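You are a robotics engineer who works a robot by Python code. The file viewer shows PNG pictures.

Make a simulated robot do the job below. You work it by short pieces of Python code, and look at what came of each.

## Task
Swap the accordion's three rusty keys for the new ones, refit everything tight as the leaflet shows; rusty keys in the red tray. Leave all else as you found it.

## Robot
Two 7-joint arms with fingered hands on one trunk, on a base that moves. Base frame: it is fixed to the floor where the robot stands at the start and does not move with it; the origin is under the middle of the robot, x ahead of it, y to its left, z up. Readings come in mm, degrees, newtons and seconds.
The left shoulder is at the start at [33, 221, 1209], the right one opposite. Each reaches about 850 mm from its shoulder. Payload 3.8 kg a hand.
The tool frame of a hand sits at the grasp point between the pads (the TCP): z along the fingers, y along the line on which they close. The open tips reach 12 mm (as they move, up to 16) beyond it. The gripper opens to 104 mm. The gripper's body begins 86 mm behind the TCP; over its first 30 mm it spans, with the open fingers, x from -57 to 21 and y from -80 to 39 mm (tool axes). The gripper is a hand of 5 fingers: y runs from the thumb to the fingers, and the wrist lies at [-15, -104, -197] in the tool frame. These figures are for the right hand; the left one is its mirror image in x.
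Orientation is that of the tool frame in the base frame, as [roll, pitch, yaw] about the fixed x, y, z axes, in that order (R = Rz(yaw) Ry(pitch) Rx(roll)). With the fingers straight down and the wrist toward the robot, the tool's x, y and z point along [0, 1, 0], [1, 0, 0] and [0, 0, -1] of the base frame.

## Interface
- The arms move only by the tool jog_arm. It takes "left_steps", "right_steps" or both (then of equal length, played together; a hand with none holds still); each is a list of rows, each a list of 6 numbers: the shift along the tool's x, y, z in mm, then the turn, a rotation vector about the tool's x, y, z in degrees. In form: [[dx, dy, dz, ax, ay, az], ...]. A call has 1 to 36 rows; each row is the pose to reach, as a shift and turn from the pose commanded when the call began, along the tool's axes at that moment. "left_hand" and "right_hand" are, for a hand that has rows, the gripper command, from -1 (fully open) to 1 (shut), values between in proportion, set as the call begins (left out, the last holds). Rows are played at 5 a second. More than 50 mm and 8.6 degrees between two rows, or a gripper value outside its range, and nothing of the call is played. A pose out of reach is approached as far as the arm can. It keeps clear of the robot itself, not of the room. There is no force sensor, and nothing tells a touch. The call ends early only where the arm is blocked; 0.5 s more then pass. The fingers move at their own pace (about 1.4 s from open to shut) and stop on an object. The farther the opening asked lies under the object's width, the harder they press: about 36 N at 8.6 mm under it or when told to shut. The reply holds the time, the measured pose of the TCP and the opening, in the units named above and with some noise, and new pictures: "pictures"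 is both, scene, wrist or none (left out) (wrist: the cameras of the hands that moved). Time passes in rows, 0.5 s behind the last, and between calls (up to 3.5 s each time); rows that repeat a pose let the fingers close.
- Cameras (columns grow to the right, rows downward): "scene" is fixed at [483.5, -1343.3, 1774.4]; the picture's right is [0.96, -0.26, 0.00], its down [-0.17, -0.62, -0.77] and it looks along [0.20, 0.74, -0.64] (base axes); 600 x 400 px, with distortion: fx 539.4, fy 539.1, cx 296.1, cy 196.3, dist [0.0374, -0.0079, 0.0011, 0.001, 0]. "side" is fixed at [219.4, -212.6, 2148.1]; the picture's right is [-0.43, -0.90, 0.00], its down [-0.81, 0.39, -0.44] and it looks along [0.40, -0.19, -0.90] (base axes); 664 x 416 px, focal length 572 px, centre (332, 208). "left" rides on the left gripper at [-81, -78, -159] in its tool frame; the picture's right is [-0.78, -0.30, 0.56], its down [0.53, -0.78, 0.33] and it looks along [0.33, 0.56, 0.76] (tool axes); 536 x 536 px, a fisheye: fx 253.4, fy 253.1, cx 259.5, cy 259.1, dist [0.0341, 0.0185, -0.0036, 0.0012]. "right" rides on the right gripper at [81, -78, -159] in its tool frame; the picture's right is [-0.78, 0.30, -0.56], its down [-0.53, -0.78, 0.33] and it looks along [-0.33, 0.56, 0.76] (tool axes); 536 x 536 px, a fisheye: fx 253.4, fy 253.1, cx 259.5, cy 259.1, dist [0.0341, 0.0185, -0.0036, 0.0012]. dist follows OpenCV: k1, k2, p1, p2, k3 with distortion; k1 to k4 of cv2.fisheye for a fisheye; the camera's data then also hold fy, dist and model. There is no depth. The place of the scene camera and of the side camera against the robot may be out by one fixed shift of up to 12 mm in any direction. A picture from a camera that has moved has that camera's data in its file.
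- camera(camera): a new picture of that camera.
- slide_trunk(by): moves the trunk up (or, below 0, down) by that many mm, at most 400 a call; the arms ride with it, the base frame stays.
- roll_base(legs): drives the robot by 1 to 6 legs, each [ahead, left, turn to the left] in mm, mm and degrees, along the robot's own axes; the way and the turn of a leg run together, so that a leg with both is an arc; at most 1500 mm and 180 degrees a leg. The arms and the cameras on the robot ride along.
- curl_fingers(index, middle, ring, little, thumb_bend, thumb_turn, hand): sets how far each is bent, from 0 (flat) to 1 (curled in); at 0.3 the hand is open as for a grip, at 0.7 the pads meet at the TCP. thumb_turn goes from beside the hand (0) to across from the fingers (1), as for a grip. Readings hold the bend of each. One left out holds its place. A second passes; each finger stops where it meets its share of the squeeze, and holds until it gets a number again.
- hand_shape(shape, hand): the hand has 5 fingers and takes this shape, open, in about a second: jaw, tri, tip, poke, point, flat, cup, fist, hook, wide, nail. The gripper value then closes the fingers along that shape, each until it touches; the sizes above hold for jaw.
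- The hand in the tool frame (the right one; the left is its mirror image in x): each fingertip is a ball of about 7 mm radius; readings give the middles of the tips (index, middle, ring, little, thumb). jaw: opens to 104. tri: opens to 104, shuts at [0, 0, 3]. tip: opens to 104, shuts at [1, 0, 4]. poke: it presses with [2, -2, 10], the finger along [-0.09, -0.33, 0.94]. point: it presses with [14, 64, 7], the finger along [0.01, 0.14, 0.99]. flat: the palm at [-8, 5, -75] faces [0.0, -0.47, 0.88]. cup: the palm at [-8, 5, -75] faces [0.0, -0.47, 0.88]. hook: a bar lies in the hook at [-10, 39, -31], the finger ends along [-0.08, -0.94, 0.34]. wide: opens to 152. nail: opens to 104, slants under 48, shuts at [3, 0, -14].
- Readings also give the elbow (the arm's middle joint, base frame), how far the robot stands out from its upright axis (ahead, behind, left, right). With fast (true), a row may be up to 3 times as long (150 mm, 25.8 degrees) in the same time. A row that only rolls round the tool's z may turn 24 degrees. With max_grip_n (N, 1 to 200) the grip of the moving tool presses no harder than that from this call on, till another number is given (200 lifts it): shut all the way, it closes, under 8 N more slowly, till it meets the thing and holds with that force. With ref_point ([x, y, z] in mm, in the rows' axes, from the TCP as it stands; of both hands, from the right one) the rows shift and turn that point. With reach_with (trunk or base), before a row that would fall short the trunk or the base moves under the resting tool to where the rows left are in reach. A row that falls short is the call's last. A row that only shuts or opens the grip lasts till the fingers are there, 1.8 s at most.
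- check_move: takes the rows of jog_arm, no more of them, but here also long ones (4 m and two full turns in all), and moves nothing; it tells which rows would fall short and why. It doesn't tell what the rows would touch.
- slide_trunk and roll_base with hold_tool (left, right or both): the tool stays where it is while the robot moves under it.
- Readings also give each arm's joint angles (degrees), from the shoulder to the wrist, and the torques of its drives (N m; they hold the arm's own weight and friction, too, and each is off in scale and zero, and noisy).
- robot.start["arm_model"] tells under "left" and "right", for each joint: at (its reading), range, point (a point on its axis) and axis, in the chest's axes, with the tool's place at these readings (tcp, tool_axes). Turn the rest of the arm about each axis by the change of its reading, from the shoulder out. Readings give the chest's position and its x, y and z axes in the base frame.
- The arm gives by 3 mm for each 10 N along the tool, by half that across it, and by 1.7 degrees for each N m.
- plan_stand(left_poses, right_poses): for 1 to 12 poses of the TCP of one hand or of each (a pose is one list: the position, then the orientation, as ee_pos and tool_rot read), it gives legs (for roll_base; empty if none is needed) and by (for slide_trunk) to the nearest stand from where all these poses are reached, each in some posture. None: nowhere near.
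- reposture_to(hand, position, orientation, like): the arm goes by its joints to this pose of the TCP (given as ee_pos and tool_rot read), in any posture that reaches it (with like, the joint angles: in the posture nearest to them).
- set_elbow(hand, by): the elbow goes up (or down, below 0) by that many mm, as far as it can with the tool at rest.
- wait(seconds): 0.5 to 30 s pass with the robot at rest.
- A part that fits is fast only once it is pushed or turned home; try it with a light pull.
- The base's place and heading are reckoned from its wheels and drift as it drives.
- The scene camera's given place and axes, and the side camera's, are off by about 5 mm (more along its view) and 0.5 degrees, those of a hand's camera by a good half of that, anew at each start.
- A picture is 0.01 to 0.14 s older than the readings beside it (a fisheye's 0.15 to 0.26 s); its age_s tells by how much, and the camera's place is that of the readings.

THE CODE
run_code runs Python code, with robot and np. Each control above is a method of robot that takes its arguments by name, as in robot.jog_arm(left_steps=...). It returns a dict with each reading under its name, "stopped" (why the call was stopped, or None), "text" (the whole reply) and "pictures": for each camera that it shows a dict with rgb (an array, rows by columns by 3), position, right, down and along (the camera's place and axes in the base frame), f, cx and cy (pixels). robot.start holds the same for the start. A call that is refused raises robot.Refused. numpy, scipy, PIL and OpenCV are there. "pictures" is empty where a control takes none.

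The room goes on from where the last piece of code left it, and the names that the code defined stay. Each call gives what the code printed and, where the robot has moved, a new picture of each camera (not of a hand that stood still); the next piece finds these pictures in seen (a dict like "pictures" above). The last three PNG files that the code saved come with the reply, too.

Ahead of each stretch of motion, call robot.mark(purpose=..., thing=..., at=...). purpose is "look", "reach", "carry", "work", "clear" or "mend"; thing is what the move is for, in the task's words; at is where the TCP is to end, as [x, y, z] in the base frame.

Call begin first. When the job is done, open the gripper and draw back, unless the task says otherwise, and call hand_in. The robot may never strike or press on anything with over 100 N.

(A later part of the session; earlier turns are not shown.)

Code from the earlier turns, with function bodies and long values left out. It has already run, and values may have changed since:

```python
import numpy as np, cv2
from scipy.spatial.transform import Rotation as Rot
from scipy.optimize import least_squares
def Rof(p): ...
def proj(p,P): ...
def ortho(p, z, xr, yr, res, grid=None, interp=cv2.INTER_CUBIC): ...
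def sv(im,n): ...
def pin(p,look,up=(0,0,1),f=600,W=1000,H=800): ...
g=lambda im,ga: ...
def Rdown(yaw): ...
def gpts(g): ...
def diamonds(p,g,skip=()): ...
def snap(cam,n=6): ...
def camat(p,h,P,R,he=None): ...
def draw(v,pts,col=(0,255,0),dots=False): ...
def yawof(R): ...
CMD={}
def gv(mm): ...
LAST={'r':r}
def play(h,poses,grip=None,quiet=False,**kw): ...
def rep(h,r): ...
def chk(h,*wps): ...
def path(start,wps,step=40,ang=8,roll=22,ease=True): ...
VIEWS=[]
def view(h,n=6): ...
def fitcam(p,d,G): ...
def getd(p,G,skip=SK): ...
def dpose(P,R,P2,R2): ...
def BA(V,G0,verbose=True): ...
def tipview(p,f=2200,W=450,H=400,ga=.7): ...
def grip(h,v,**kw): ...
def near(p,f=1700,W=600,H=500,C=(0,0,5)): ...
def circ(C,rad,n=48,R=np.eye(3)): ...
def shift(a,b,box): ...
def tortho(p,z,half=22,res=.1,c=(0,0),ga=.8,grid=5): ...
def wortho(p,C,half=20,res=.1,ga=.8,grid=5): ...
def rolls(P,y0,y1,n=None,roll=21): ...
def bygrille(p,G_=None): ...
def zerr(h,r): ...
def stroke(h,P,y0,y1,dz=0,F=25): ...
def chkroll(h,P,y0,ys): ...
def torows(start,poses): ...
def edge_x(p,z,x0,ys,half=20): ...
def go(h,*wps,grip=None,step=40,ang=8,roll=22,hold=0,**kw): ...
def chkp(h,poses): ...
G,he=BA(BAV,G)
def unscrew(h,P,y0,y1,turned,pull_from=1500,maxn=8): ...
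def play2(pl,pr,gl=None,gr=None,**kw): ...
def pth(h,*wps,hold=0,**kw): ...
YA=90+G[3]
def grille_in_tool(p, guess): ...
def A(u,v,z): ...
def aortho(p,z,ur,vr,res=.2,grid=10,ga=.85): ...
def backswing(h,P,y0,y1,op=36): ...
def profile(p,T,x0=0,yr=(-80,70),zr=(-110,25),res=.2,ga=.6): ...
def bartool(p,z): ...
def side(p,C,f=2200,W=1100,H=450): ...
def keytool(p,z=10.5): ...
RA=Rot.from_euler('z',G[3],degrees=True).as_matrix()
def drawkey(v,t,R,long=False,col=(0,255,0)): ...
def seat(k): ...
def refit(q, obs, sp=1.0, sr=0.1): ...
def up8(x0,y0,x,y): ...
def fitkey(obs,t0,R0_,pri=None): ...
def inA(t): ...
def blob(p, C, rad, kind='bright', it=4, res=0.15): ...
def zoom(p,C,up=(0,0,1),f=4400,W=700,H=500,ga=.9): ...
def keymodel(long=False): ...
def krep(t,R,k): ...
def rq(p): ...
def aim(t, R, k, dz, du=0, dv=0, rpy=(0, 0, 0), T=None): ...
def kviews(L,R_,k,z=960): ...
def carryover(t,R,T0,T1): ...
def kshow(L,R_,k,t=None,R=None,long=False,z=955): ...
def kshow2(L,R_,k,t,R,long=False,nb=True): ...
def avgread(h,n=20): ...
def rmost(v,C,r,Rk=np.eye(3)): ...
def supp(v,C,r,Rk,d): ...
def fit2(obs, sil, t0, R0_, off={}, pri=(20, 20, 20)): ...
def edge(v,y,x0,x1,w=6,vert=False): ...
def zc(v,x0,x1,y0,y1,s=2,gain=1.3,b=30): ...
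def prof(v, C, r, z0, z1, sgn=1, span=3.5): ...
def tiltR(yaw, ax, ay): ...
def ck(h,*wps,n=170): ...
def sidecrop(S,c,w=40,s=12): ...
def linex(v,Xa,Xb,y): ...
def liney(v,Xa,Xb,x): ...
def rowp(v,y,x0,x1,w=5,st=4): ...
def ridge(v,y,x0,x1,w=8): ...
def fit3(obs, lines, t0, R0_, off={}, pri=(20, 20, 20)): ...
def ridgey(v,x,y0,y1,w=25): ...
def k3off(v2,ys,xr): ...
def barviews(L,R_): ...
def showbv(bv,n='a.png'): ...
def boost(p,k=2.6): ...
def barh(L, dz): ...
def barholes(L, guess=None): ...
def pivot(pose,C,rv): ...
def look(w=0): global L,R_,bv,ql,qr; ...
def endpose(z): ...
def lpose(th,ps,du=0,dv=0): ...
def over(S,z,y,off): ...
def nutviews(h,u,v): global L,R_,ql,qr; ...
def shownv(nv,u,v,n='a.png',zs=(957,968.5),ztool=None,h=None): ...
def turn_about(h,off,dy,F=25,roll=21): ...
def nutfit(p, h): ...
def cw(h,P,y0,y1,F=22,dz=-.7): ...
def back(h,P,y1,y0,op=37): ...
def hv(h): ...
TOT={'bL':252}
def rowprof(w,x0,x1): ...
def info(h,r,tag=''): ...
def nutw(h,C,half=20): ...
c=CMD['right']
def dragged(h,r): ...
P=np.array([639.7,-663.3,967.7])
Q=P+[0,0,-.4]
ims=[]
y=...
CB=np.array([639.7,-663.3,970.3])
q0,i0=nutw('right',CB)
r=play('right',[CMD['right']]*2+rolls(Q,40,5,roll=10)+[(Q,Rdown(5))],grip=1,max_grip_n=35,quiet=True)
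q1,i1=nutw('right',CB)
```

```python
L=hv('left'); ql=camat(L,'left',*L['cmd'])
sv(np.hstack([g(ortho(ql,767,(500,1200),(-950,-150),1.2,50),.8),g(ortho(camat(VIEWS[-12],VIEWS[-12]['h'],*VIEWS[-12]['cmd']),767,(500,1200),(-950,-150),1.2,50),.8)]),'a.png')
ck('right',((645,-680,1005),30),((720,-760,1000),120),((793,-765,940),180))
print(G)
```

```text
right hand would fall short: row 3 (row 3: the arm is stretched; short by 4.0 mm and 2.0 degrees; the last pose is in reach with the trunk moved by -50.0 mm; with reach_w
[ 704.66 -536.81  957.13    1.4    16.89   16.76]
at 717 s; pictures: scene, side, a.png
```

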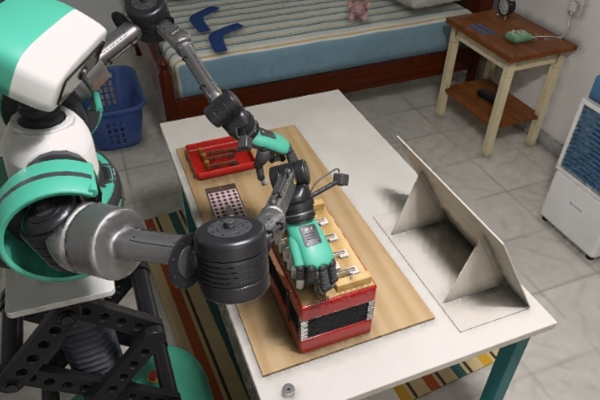

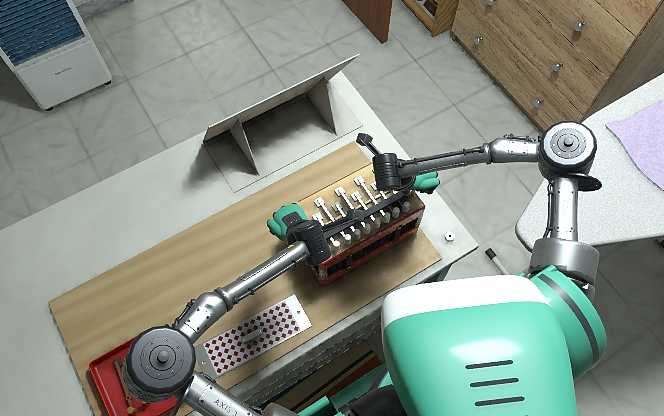

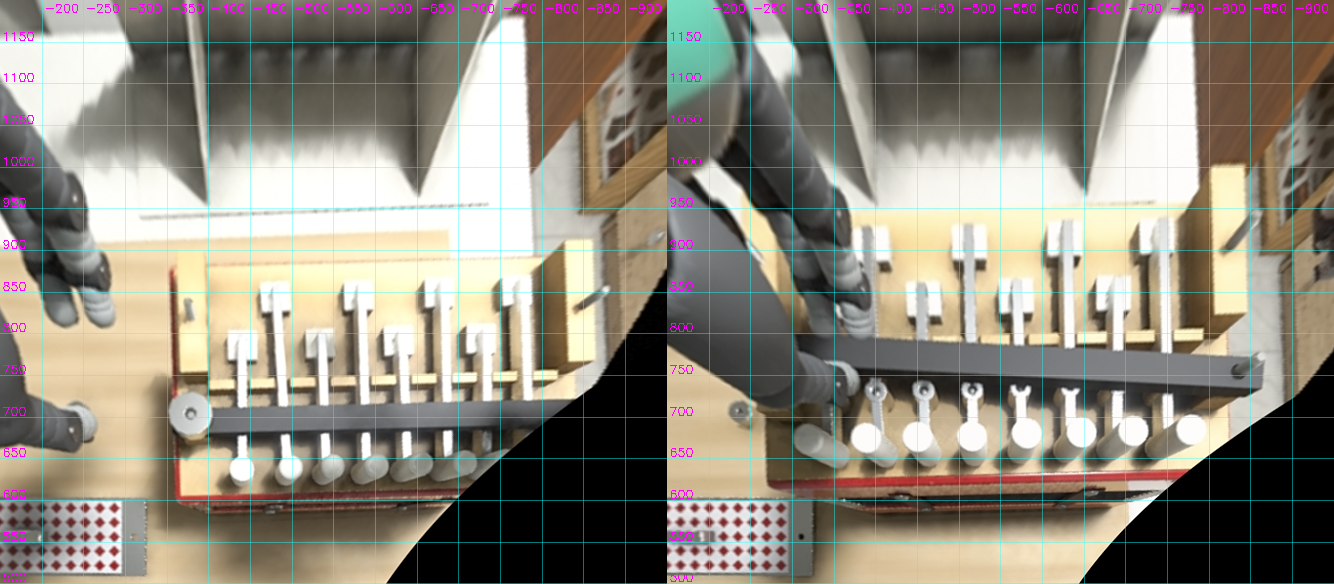

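```python
RW2=(np.array([806.,-750,932]),Rdown(166))
ck('right',((642,-668,1005),15),((730,-735,1010),100),((790,-750,970),150),RW2)
ck('left',((600,-290,990),91),((556,-195,850),92),((555,-190,786),tiltR(93,-4,0)))
im=ortho(ql,776.5,(490,620),(-350,-30),.3,10); sv(g(im,.9),'a.png')
```

```text
every row is in reach
every row is in reach
at 717 s; pictures: scene, side, a.png
```

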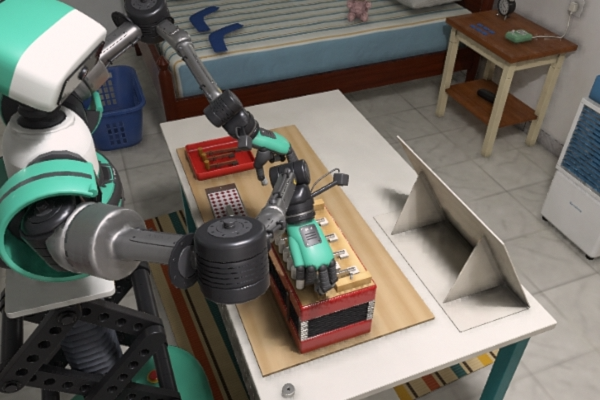

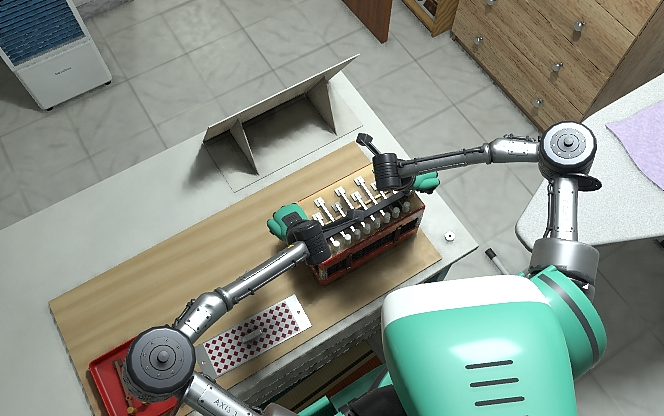

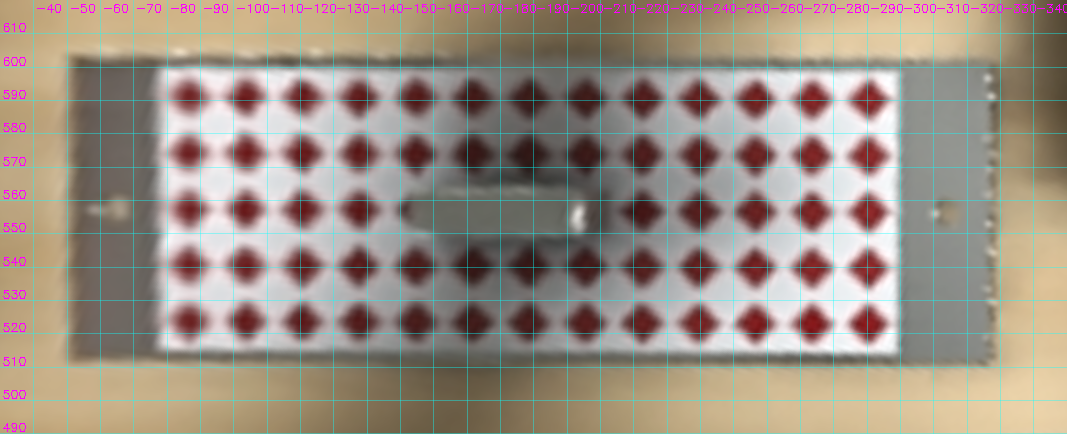

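```python
robot.mark(purpose='clear',thing='right bar nut',at=RW2[0].tolist())
c=CMD['right']
r=play('right',[c,(c[0]+[0,0,1],Rdown(7))]+path((c[0]+[0,0,1],Rdown(7)),[(c[0]+[1,-1,22],14),((655,-682,1008),45),((730,-738,1005),105),((790,-750,965),150),RW2]),grip=gv(40))
robot.mark(purpose='reach',thing='grille',at=[556.7,-188.8,786.5])
RG=tiltR(90,-3,0)
r=go('left',((598,-285,975),90),((560,-197,860),RG),((556.7,-188.8,815),RG),grip=gv(32),hold=2)
L=view('left'); ql=camat(L,'left',*L['cmd'])
sv(g(ortho(ql,776.5,(490,620),(-350,-30),.3,10),.9),'a.png')
R_=snap('right',10); R_['cmd']=CMD['right']; R_['h']='right'; qr=camat(R_,'right',*R_['cmd']); RBASE=R_
vs=[pin(qr,A(0,-124.9,962),f=2400,W=500,H=500),pin(qr,A(0,124.9,962),f=4000,W=500,H=500)]
for w,s in zip(vs,(-1,1)):
    w['rgb']=g(w['rgb'],.8).copy()
    for z in(952.5,968.5): draw(w,circ(A(0,124.9*s,z),3),(255,0,0))
sv(np.hstack([w['rgb'] for w in vs]),'b.png')
```

```text
r t=724.4 cmd [ 806. -750.  932.] yaw 166.0 err [ 0.8 -0.1  0.4] [ 0.4  0.3 -0.2] gap 39.1 tips [[9.1, 27.2, 3.5], [-9.7, 26.7, 4.2], [0.4, -29.2, 2.3]]
l t=726.8 cmd [ 556.7 -188.8  815. ] yaw 90.0 err [-0.8 -0.6 -1. ] [-0.2  0.3 -0. ] gap 31.4 tips [[-9.0, 22.9, 4.1], [8.7, 24.0, 4.2], [0.7, -23.3, 2.8]]
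at 727 s; pictures: scene, right, left, side, a.png, b.png
```

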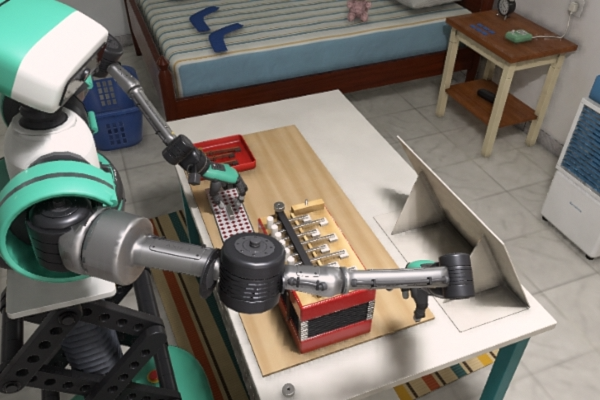

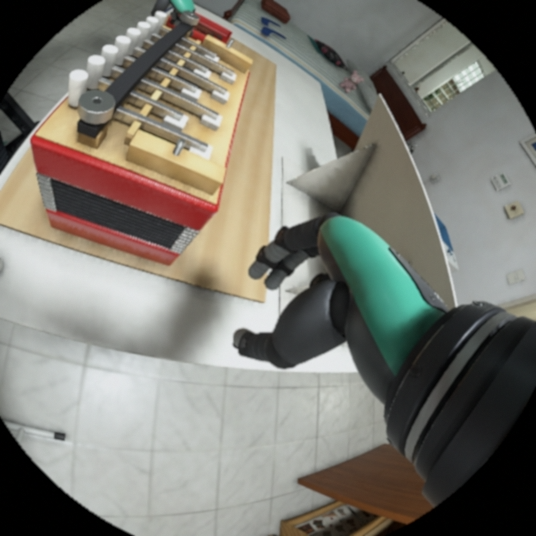

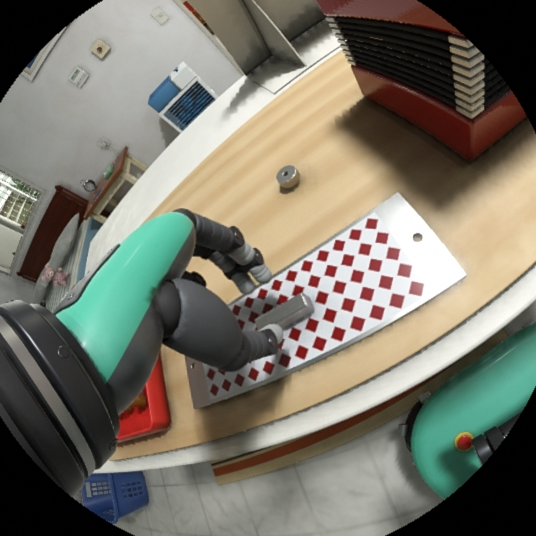

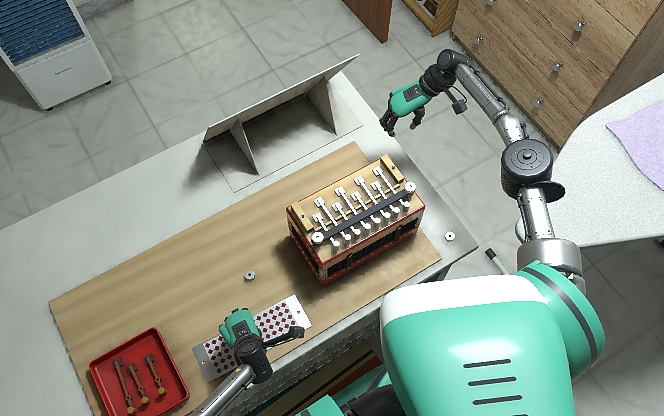

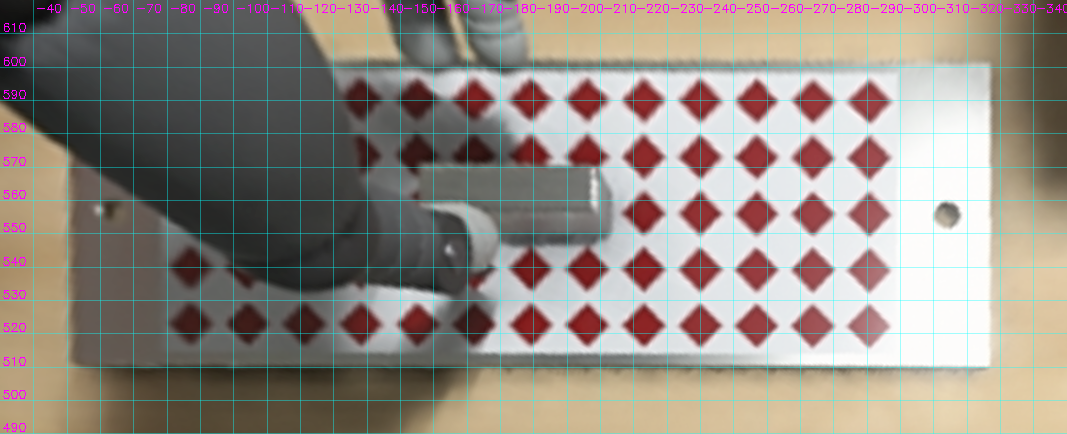

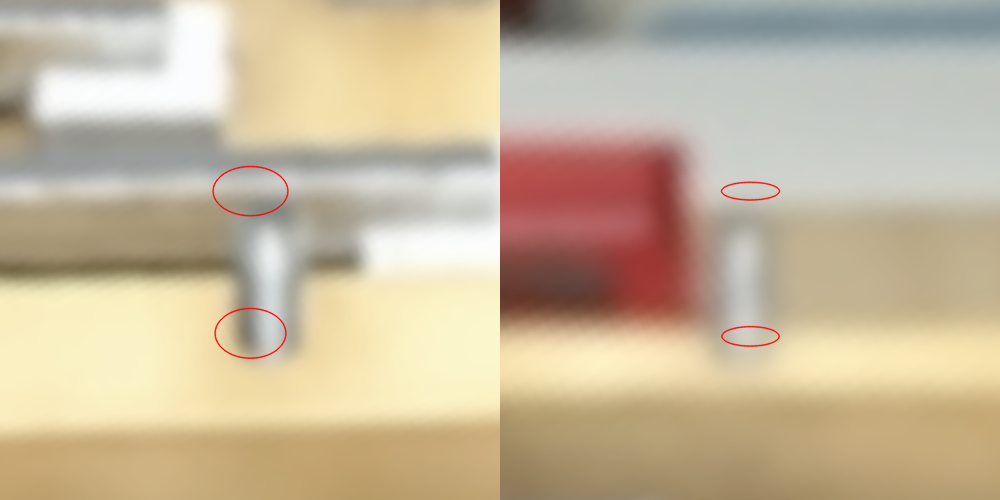

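```python
RG=tiltR(89.7,-3,0); P=np.array([556.4,-189,786.4])
r=go('left',((556.5,-189,797),RG),(P,RG,6))
r=play('left',[CMD['left']]*3,grip=gv(6),max_grip_n=40)
robot.mark(purpose='carry',thing='grille',at=A(0,0,967).round(1).tolist())
def gtool(tag=''):
    global GT
    p=hv('left'); t,Rg,n,e=grille_in_tool(p,GT); GT=(t,Rg)
    P,R=CMD['left']; Rw=R@Rg; c=P+R@t; a=Rot.from_matrix(RA.T@Rw).as_euler('xyz',degrees=True)
    print(tag,'n',n,'e %.2f'%e,'t',t.round(1),'centre',inA(c).round(1),'roll(u) pitch(v) yaw',a.round(2),'R hole',inA(c+Rw@[0,-124.9,0]).round(1),'L hole',inA(c+Rw@[0,124.9,0]).round(1)); return p
GT=(RG.T@(np.array([556.3,-189,776.5])-P),RG.T@Rot.from_euler('z',-.4,degrees=True).as_matrix())
p=gtool('gripped')
r=go('left',(P+[0,0,8],RG,5),(P+[5,-3,60],RG,25),hold=1)
p=gtool('lifted')
sv(g(p['rgb'],.8),'a.png')
```

```text
l t=728.1 cmd [ 556.4 -189.   786.4] yaw 89.7 err [-0.4  0.1  0.3] [-0.2  0.2  0.3] gap 31.4 tips [[-9.0, 22.9, 4.1], [8.7, 24.0, 4.2], [0.7, -23.3, 2.8]]
l t=729.8 cmd [ 556.4 -189.   786.4] yaw 89.7 err [-0.3  1.8  0.4] [-0.2  0.2  0.3] gap 9.0 tips [[-7.4, 11.2, 3.8], [8.9, 11.4, 4.2], [-2.0, -11.8, 2.0]]
gripped n 33 e 0.10 t [-0.2 -0.1  9.7] centre [-139.3  351.1  776.7] roll(u) pitch(v) yaw [ 0.32 -0.57  0.58] R hole [-138.1  226.2  776. ] L hole [-140.6  476.   777.4]
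l t=731.4 cmd [ 561.4 -192.   846.4] yaw 89.7 err [-0.5 -0.7 -0.2] [-0.2  0.2  0.3] gap 10.1 tips [[-7.8, 10.6, 4.2], [9.3, 12.3, 4.6], [0.5, -11.9, 1.5]]
lifted n 29 e 0.09 t [-1.1 -0.6 10.4] centre [-134.9  347.1  836. ] roll(u) pitch(v) yaw [ 0.72 -0.55 -3.87] R hole [-143.3  222.5  834.4] L hole [-126.5  471.7  837.6]
at 731 s; pictures: scene, left, side, a.png
```

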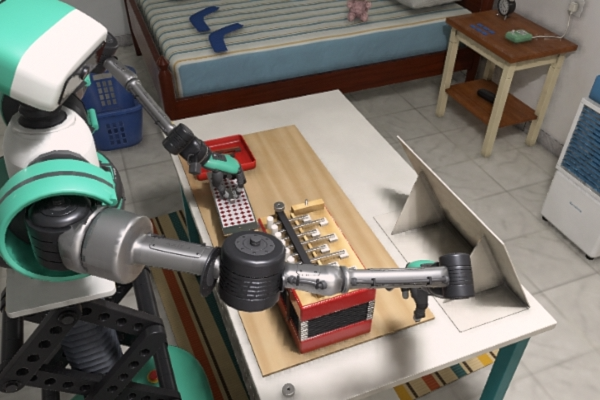

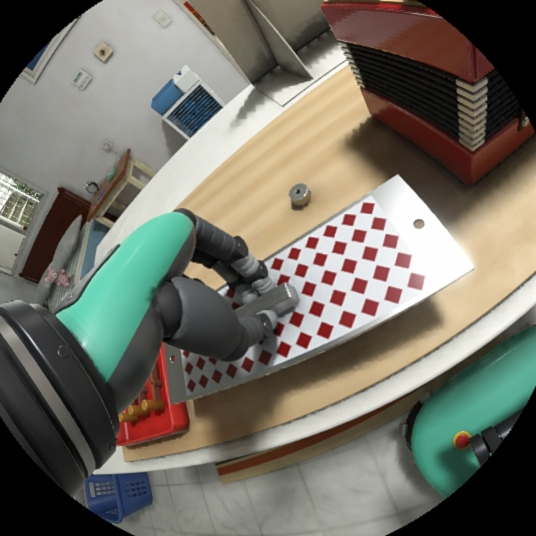

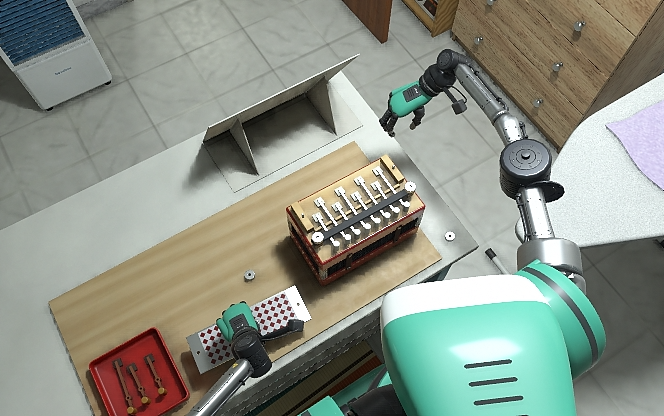

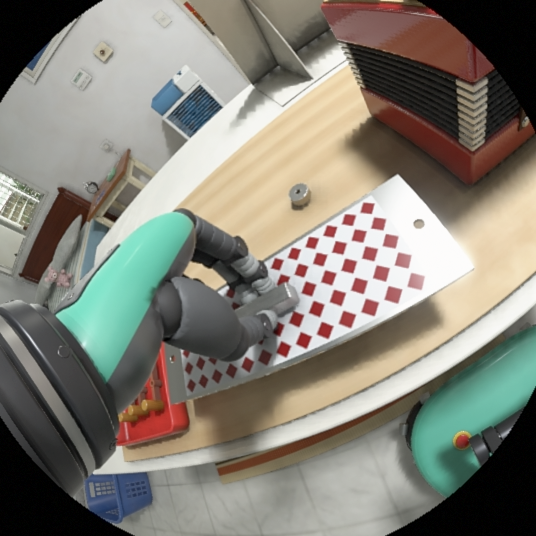

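```python
RG=tiltR(YA,-3,0)
r=go('left',((590,-215,960),RG),((625,-280,1003),RG),(A(-8,25,1003),RG),(A(0,1,990),RG,15),hold=2)
p=gtool('%.1f'%r['clock'])
for k in range(6):
    r=robot.wait(seconds=.5); LAST['r']=r
    p=gtool('%.1f'%r['clock']); print('     ',np.array(r['left_fingertips'])[[0,1,4]].tolist(),r['left_bend'])
L=p; ql=camat(L,'left',*L['cmd']); R_=snap('right'); R_['cmd']=CMD['right']; R_['h']='right'; qr=camat(R_,'right',*R_['cmd'])
sv(aortho(ql,979.5,(-110,55),(-150,150),.25,10),'a.png')
sv(g(pin(qr,A(0,0,965),f=1100,W=900,H=800)['rgb'],.8),'b.png')
```

```text
l t=735.3 cmd [ 704.6 -535.8  990. ] yaw 91.4 err [-0.   0.7  0.1] [0.3 0.  0. ] gap 9.3 tips [[-8.7, 10.8, 4.2], [7.8, 10.9, 3.4], [0.4, -14.0, 2.6]]
735.3 n 29 e 0.10 t [-1.1 -0.6 10.8] centre [ -0.1  -0.1 979.2] roll(u) pitch(v) yaw [ 1.75 -1.07 -1.82] R hole [  -3.9 -124.9  975.4] L hole [  3.8 124.7 983. ]
735.8 n 29 e 0.08 t [-1.3 -0.5 10.7] centre [  0.   -0.3 979.3] roll(u) pitch(v) yaw [ 0.68 -1.58 -1.32] R hole [  -2.8 -125.1  977.8] L hole [  2.9 124.6 980.7]
      [[-8.7, 10.8, 4.2], [7.8, 10.9, 3.4], [-0.1, -12.0, 1.6]] [0.67, 0.67, 1.0, 1.0, 0.66, 1.0]
736.3 n 29 e 0.08 t [-1.5 -0.5 10.7] centre [  0.   -0.5 979.3] roll(u) pitch(v) yaw [ 0.69 -1.18 -1.97] R hole [  -4.2 -125.3  977.7] L hole [  4.3 124.3 980.8]
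      [[-8.7, 10.8, 4.2], [7.8, 10.9, 3.4], [0.0, -11.9, 3.9]] [0.67, 0.67, 1.0, 1.0, 0.66, 1.0]
736.8 n 28 e 0.09 t [-1.  -0.5 10.7] centre [  0.    0.  979.2] roll(u) pitch(v) yaw [ 1.41 -1.25 -0.59] R hole [  -1.2 -124.8  976.2] L hole [  1.2 124.9 982.3]
      [[-8.7, 10.8, 4.2], [8.9, 11.5, 3.9], [-0.9, -12.0, 2.5]] [0.67, 0.67, 1.0, 1.0, 0.66, 1.0]
737.4 n 29 e 0.09 t [-1.2 -0.5 10.7] centre [  0.   -0.2 979.3] roll(u) pitch(v) yaw [ 1.09 -1.09 -1.19] R hole [  -2.5 -125.1  976.9] L hole [  2.6 124.6 981.7]
      [[-8.7, 10.8, 4.2], [8.9, 11.5, 3.9], [-0.9, -12.0, 2.5]] [0.68, 0.67, 1.0, 1.0, 0.66, 1.0]
737.9 n 29 e 0.09 t [-1.2 -0.6 10.7] centre [ -0.   -0.2 979.3] roll(u) pitch(v) yaw [ 0.78 -1.21 -1.36] R hole [  -3.  -125.1  977.6] L hole [  2.9 124.6 981. ]
      [[-8.7, 10.8, 4.2], [8.9, 11.5, 3.9], [-0.9, -12.0, 2.5]] [0.68, 0.67, 1.0, 1.0, 0.66, 1.0]
738.4 n 29 e 0.09 t [-1.2 -0.6 10.7] centre [ -0.   -0.2 979.3] roll(u) pitch(v) yaw [ 0.77 -1.21 -1.36] R hole [  -3.  -125.1  977.6] L hole [  2.9 124.6 981. ]
      [[-8.7, 10.8, 4.2], [8.9, 11.5, 3.9], [-0.9, -12.0, 2.5]] [0.68, 0.67, 1.0, 1.0, 0.66, 1.0]
at 738 s; pictures: scene, left, side, a.png, b.png
```

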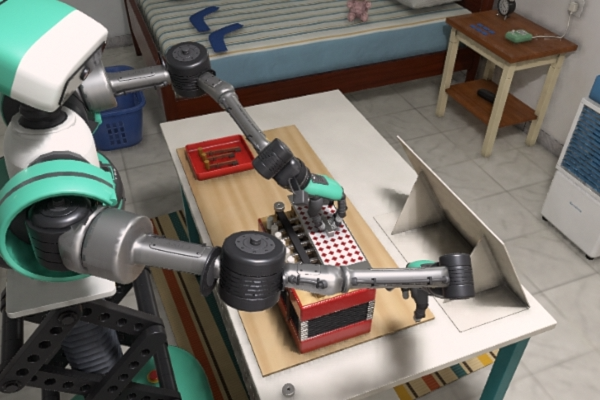

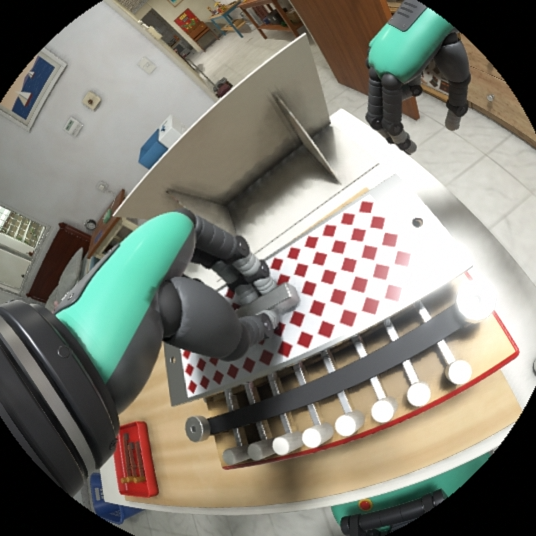

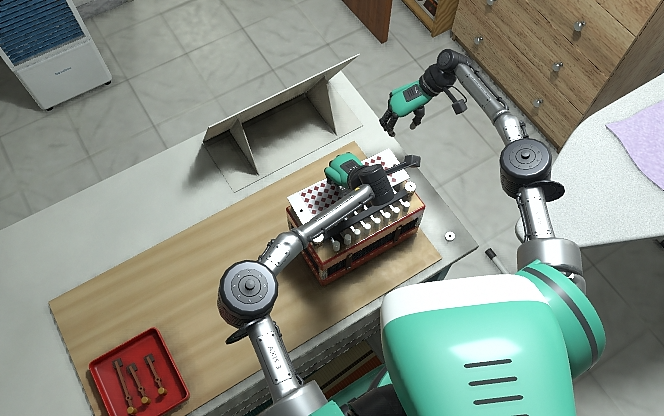

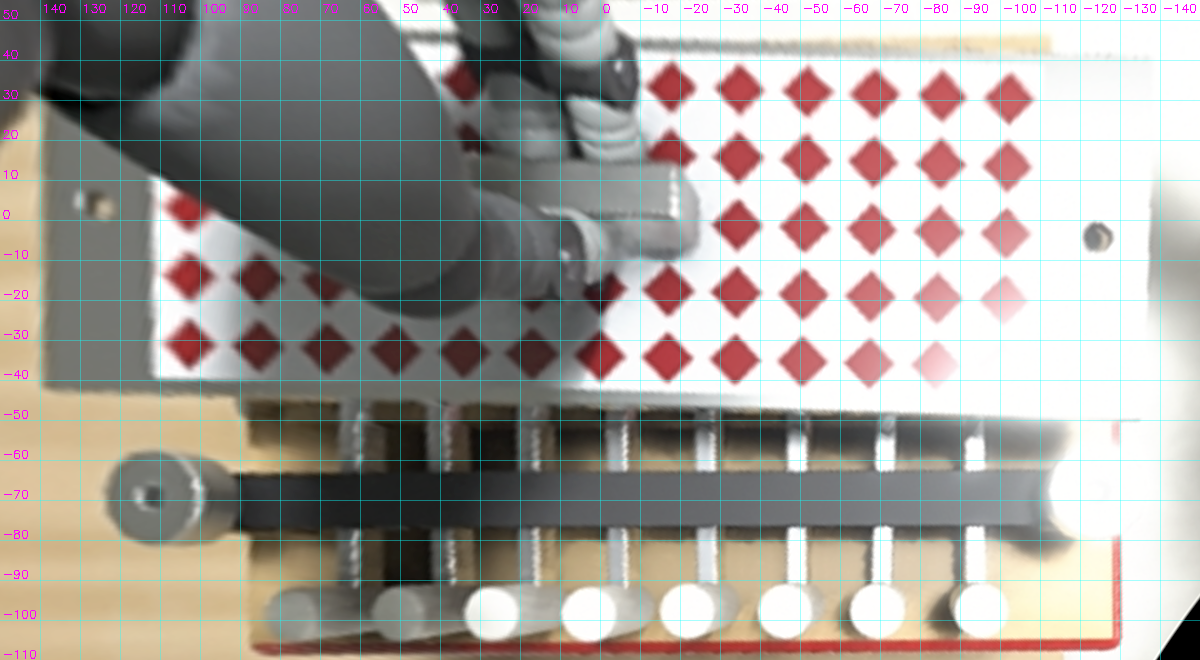

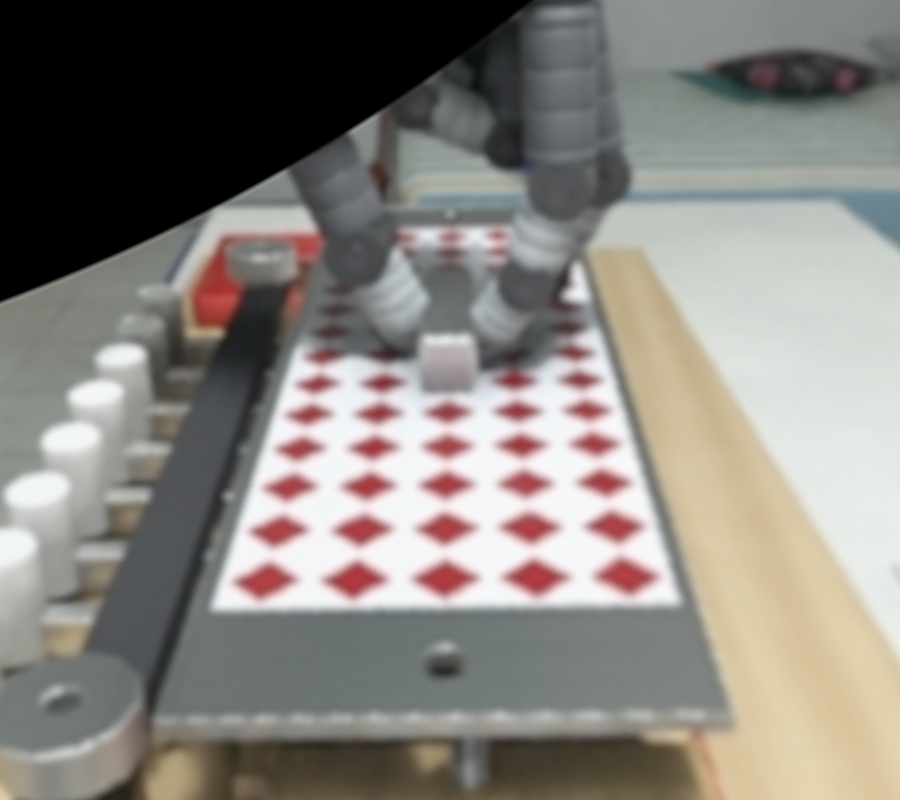

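```python
def gworld(q,guess):
    pts0=gpts([0,0,0,0,G[4],G[5]]); t,R=guess
    for it in range(3):
        qq=dict(q); qq['position']=R.T@(q['position']-t); qq['right'],qq['down'],qq['along']=Rof(q)@R
        d=diamonds(qq,[0,0,0,0,G[4],G[5]],[k for k in range(len(pts0)) if pts0[k][1]>-25]); ks=list(d); uv=np.array([d[k] for k in ks])
        f=lambda x:(proj(q,pts0[ks]@(Rot.from_rotvec(x[3:]).as_matrix()@R).T+t+x[:3])-uv).ravel()
        s=least_squares(f,np.zeros(6),loss='soft_l1',f_scale=.15); t=t+s.x[:3]; R=Rot.from_rotvec(s.x[3:]).as_matrix()@R
    return t,R,len(ks),s.fun.std()
P,R=CMD['left']; cw_,Rw=P+R@GT[0],R@GT[1]
t,Rg,n,e=gworld(qr,(cw_,Rw)); print(n,e,inA(t),Rot.from_matrix(RA.T@Rg).as_euler('xyz',degrees=True),inA(t+Rg@[0,-124.9,0]),inA(t+Rg@[0,124.9,0]))
def raw(q,z,ur,vr,res=.1,grid=5,lo=0):
    im=aortho(q,z,ur,vr,res,None,1.0).astype(float); return im
a=aortho(ql,970.3,(-88,-48),(-145,-105),.1,5,3.0); b=aortho(ql,970.3,(-88,-48),(105,145),.1,5,.8)
c=aortho(qr,970.3,(-88,-48),(-145,-105),.1,5,.8); d=aortho(ql,977.6,(-20,20),(-145,-105),.1,5,1.5)
e_=aortho(qr,977.6,(-20,20),(-145,-105),.1,5,.8); qb=camat(RBASE,'right',*RBASE['cmd']); f_=aortho(qb,952.5,(-20,20),(-145,-105),.1,5,1.2)
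sv(np.vstack([np.hstack([a,b,c]),np.hstack([d,e_,f_])]),'a.png'); print(inA(ql['position']),inA(qr['position']))
```

```text
25 0.039727919283790505 [ -0.38   1.19 978.07] [ 0.87 -1.13 -1.15] [  -2.84 -123.67  976.17] [  2.09 126.05 979.97]
[ -84.27  -79.35 1140.6 ] [  -3.89 -269.8  1095.2 ]
at 738 s; pictures: a.png
```

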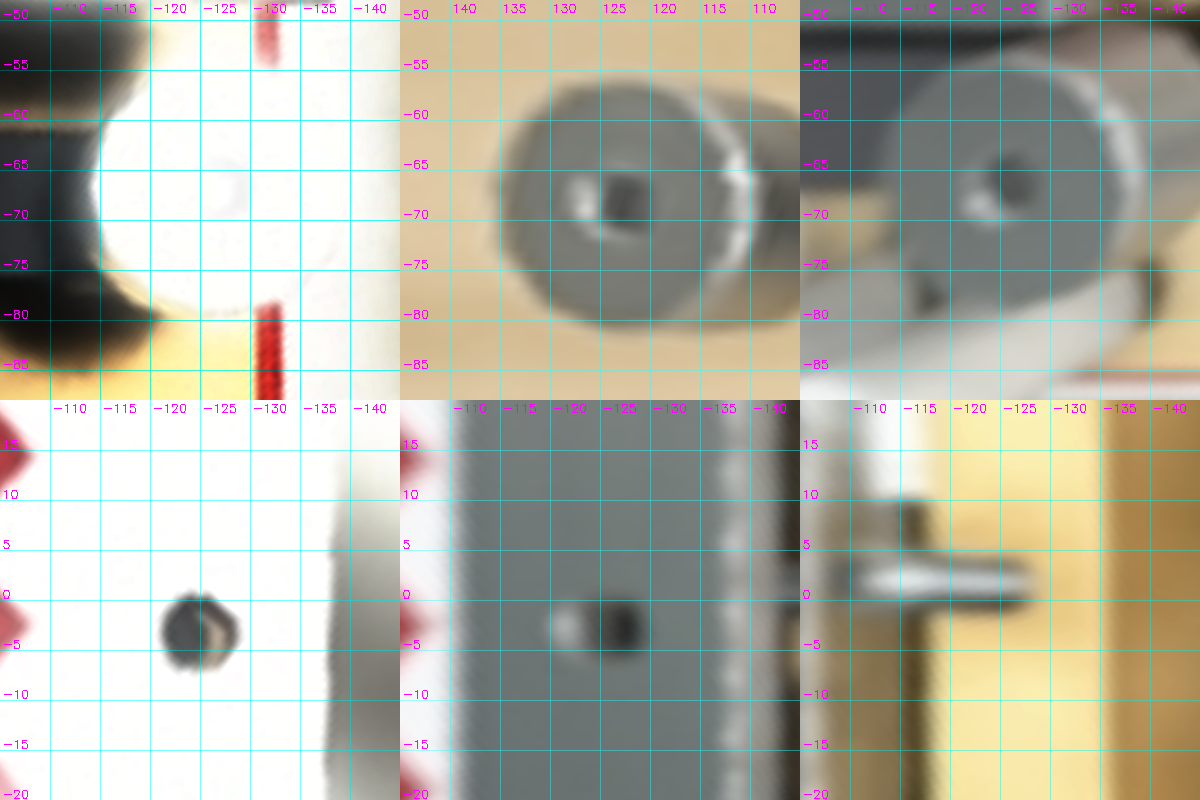

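```python
c=CMD['left']; GC=c[0]+c[1]@GT[0]
p1=pivot(c,GC,RA@[0,1.1,0]); p1=pivot(p1,GC,[0,0,1.68]); p1=(p1[0]+RA@[.4,-.55,-2.8],p1[1])
ps=[(c[0]+(p1[0]-c[0])*f,c[1]@Rot.from_rotvec(Rot.from_matrix(c[1].T@p1[1]).as_rotvec()*f).as_matrix()) for f in(.1,.35,.65,.9,1)]
r=play('left',ps+[ps[-1]]*2)
def gl():
    global L,ql,qr,R_
    L=gtool('%.1f'%LAST['r']['clock']); ql=camat(L,'left',*L['cmd']); R_=snap('right'); R_['cmd']=CMD['right']; R_['h']='right'; qr=camat(R_,'right',*R_['cmd'])
    P,R=CMD['left']; t,Rg,n,e=gworld(qr,(P+R@GT[0],R@GT[1])); print('   right cam: n',n,'centre',inA(t).round(1),Rot.from_matrix(RA.T@Rg).as_euler('xyz',degrees=True).round(2),'R hole',inA(t+Rg@[0,-124.9,0]).round(1),'L hole',inA(t+Rg@[0,124.9,0]).round(1))
    return inA(t+Rg@[0,-124.9,0]),inA(t+Rg@[0,124.9,0])
def gshow():
    P,R=CMD['left']; zr=(P+R@GT[0]+R@GT[1]@[0,-124.9,0])[2]; zl=(P+R@GT[0]+R@GT[1]@[0,124.9,0])[2]
    a=aortho(ql,970.3,(-88,-48),(-145,-105),.1,5,3.0); b=aortho(ql,970.3,(-88,-48),(105,145),.1,5,.8)
    d=aortho(ql,zr,(-20,20),(-145,-105),.1,5,1.5); d2=aortho(ql,zl,(-20,20),(105,145),.1,5,.8)
    e=g(pin(qr,A(0,-124.9,962),f=1500,W=400,H=400)['rgb'],.8); f=g(pin(qr,A(0,124.9,962),f=3000,W=400,H=400)['rgb'],.8)
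    sv(np.vstack([np.hstack([b,a,e]),np.hstack([d2,d,f])]),'a.png')
gl(); LAST['r']=robot.wait(seconds=.6); gl(); gshow()
```

```text
l t=739.8 cmd [ 705.2 -536.3  987.2] yaw 93.1 err [-0.3 -0.4  0. ] [ 0.2  0.2 -0.2] gap 9.8 tips [[-8.7, 10.8, 4.2], [8.9, 11.5, 3.9], [-0.9, -12.0, 2.5]]
739.8 n 31 e 0.19 t [-1.2 -0.6 10.7] centre [  0.4  -0.8 976.5] roll(u) pitch(v) yaw [ 0.73 -0.05  0.33] R hole [   1.1 -125.7  974.9] L hole [ -0.3 124.1 978.1]
   right cam: n 25 centre [ -0.4   0.  974.9] [0.69 0.06 0.42] R hole [   0.5 -124.9  973.4] L hole [ -1.3 124.9 976.4]
740.4 n 31 e 0.18 t [-1.2 -0.6 10.7] centre [  0.4  -0.8 976.5] roll(u) pitch(v) yaw [ 0.73 -0.06  0.36] R hole [   1.2 -125.7  974.9] L hole [ -0.4 124.1 978.1]
   right cam: n 25 centre [ -0.4   0.  974.9] [0.75 0.09 0.43] R hole [   0.5 -124.9  973.3] L hole [ -1.4 124.9 976.6]
at 740 s; pictures: scene, left, side, a.png
```

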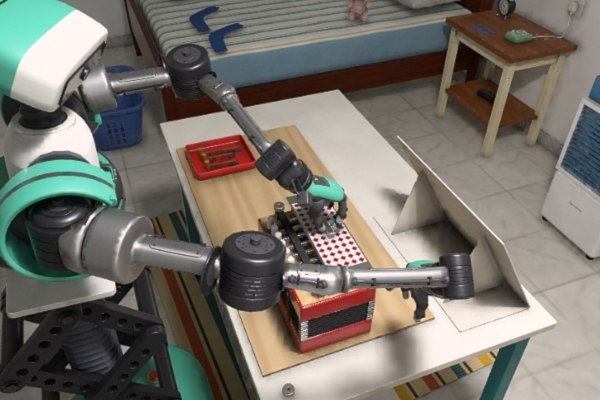

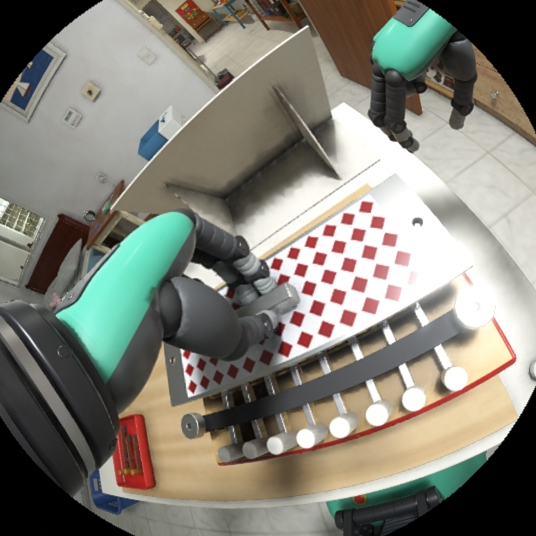

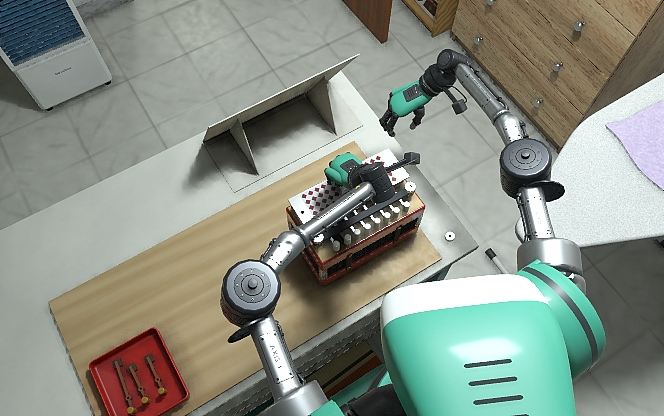

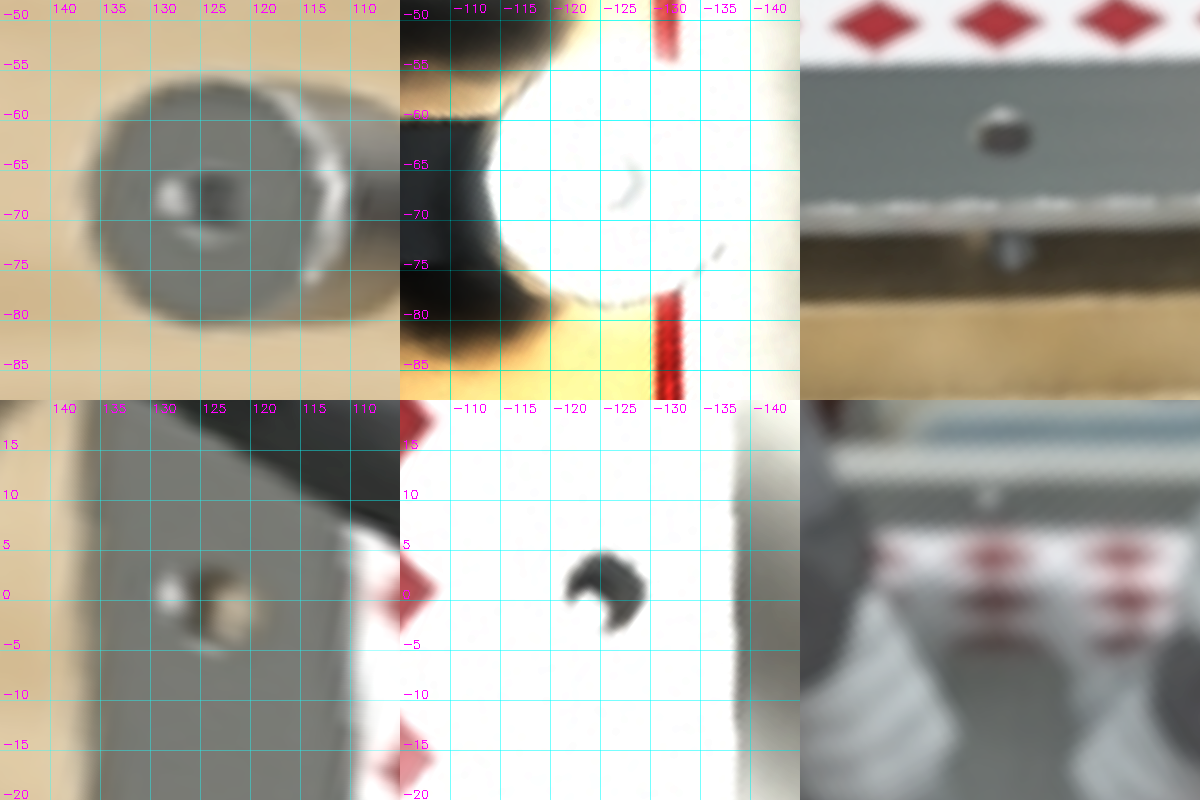

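```python
c=CMD['left']; d=RA@[.7,.45,0]
ps=[(c[0]+d*f+[0,0,-z],c[1]) for f,z in((.5,.1),(1,.6),(1,2),(1,3.8),(1,5.6),(1,7.4),(1,9))]
r=play('left',ps+[ps[-1]]*2); info('left',r)
gl(); gshow()
```

```text
l t=742.3 cmd [ 705.9 -535.9  978.2] yaw 93.1 err [-0.   0.1  0.8] [ 0.2  0.2 -0.1] gap 9.8 tips [[-7.9, 11.7, 4.2], [8.4, 11.1, 4.0], [-0.1, -12.8, 2.2]]
 t 742.3 yaw 93 err [-0.3  0.8  0.8] rot [ 0.2  0.2 -0.1] gap 9.8 tq [-0.86, 0.16, -0.2] tips [[-7.9, 11.7, 4.2], [8.4, 11.1, 4.0], [-0.1, -12.8, 2.2]]
742.3 n 31 e 0.14 t [-1.3 -0.6 10.7] centre [  1.1  -0.4 967.5] roll(u) pitch(v) yaw [ 0.66 -0.01  0.28] R hole [   1.7 -125.2  966. ] L hole [  0.4 124.5 968.9]
   right cam: n 25 centre [  0.4   0.9 966.5] [0.95 0.23 0.52] R hole [   1.5 -124.   964.4] L hole [ -0.7 125.8 968.6]
at 743 s; pictures: scene, left, side, a.png
```

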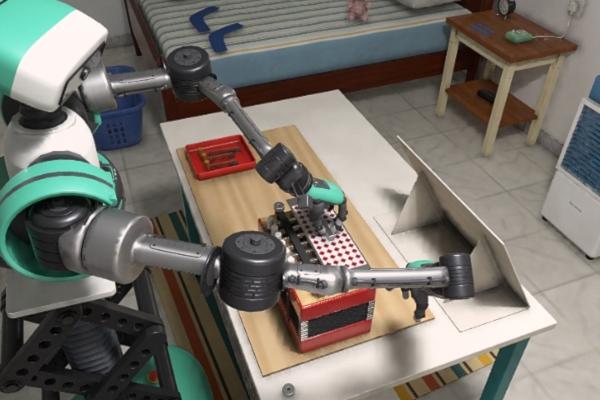

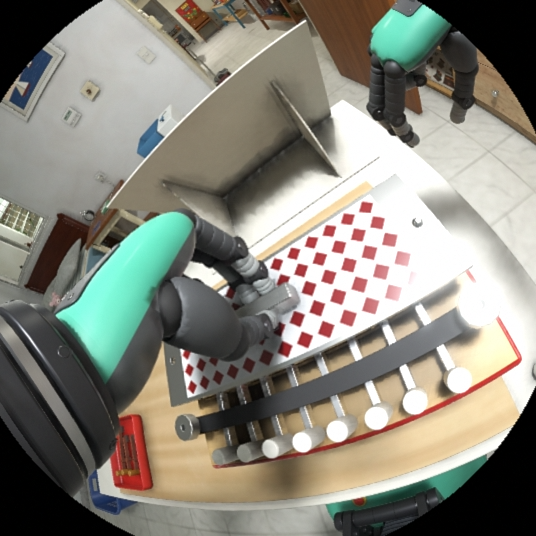

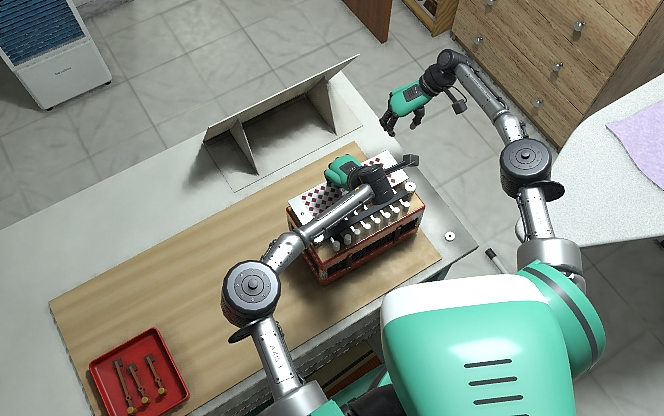

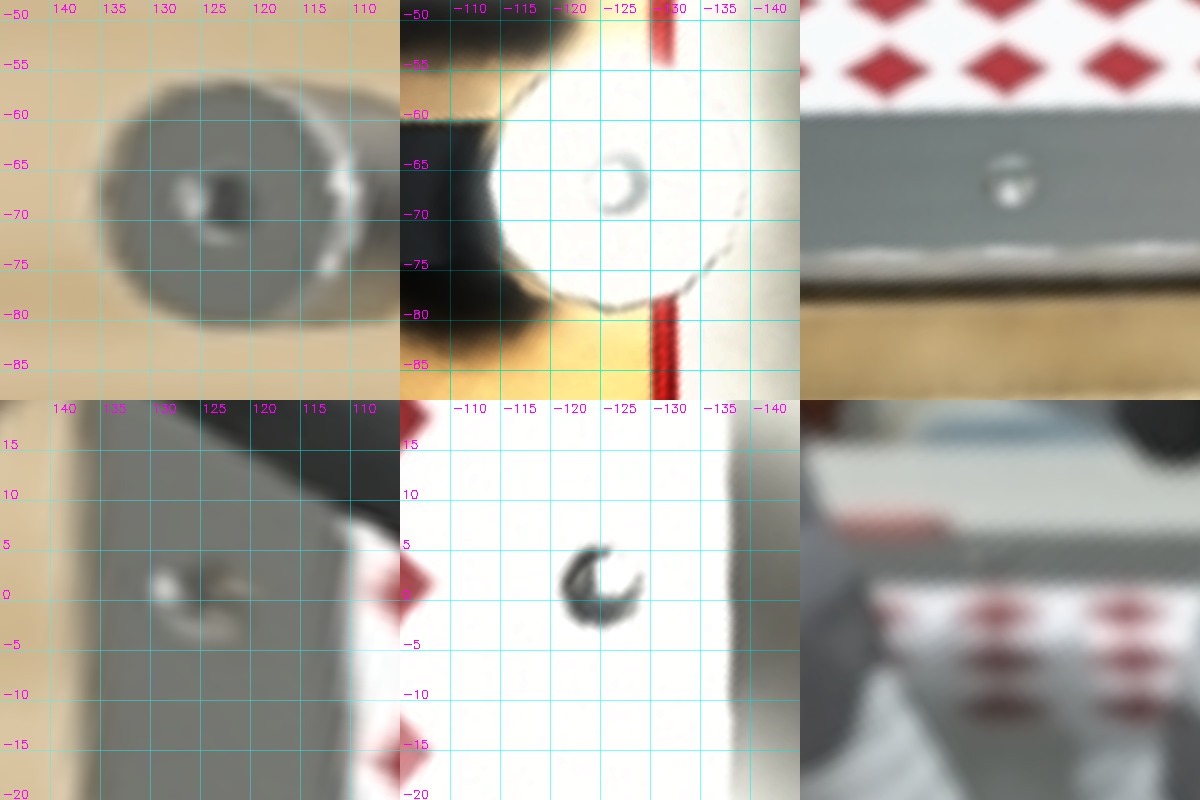

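```python
c=CMD['left']; GC=c[0]+c[1]@GT[0]
ps=[]
for f in(.2,.45,.7,.9,1):
    p=pivot(c,GC,RA@[-.7*f,0,0]); ps.append((p[0]+RA@[0,-.3*f,-11.2*f],p[1]))
r=play('left',ps+[ps[-1]]*2); info('left',r)
gl(); gshow()
```

```text
l t=744.1 cmd [ 705.9 -536.   967. ] yaw 93.1 err [-1.2  1.4  0.6] [ 0.2 -0.1 -0.1] gap 9.8 tips [[-7.9, 11.7, 4.2], [8.0, 10.5, 3.2], [-0.1, -12.8, 2.2]]
 t 744.1 yaw 93 err [-0.6  0.9  1.1] rot [ 0.2 -0.1 -0.1] gap 9.8 tq [-0.87, 0.15, -0.26] tips [[-7.9, 11.7, 4.2], [8.0, 10.5, 3.2], [-0.1, -12.8, 2.2]]
744.1 n 31 e 0.13 t [-1.3 -0.6 10.7] centre [  1.   -0.7 956.3] roll(u) pitch(v) yaw [-0.17 -0.06  0.51] R hole [   2.1 -125.6  956.7] L hole [ -0.1 124.2 955.9]
   right cam: n 25 centre [  0.2   0.1 955.9] [-0.02 -0.11  0.62] R hole [   1.6 -124.7  955.9] L hole [ -1.2 125.  955.8]
at 744 s; pictures: scene, left, side, a.png
```

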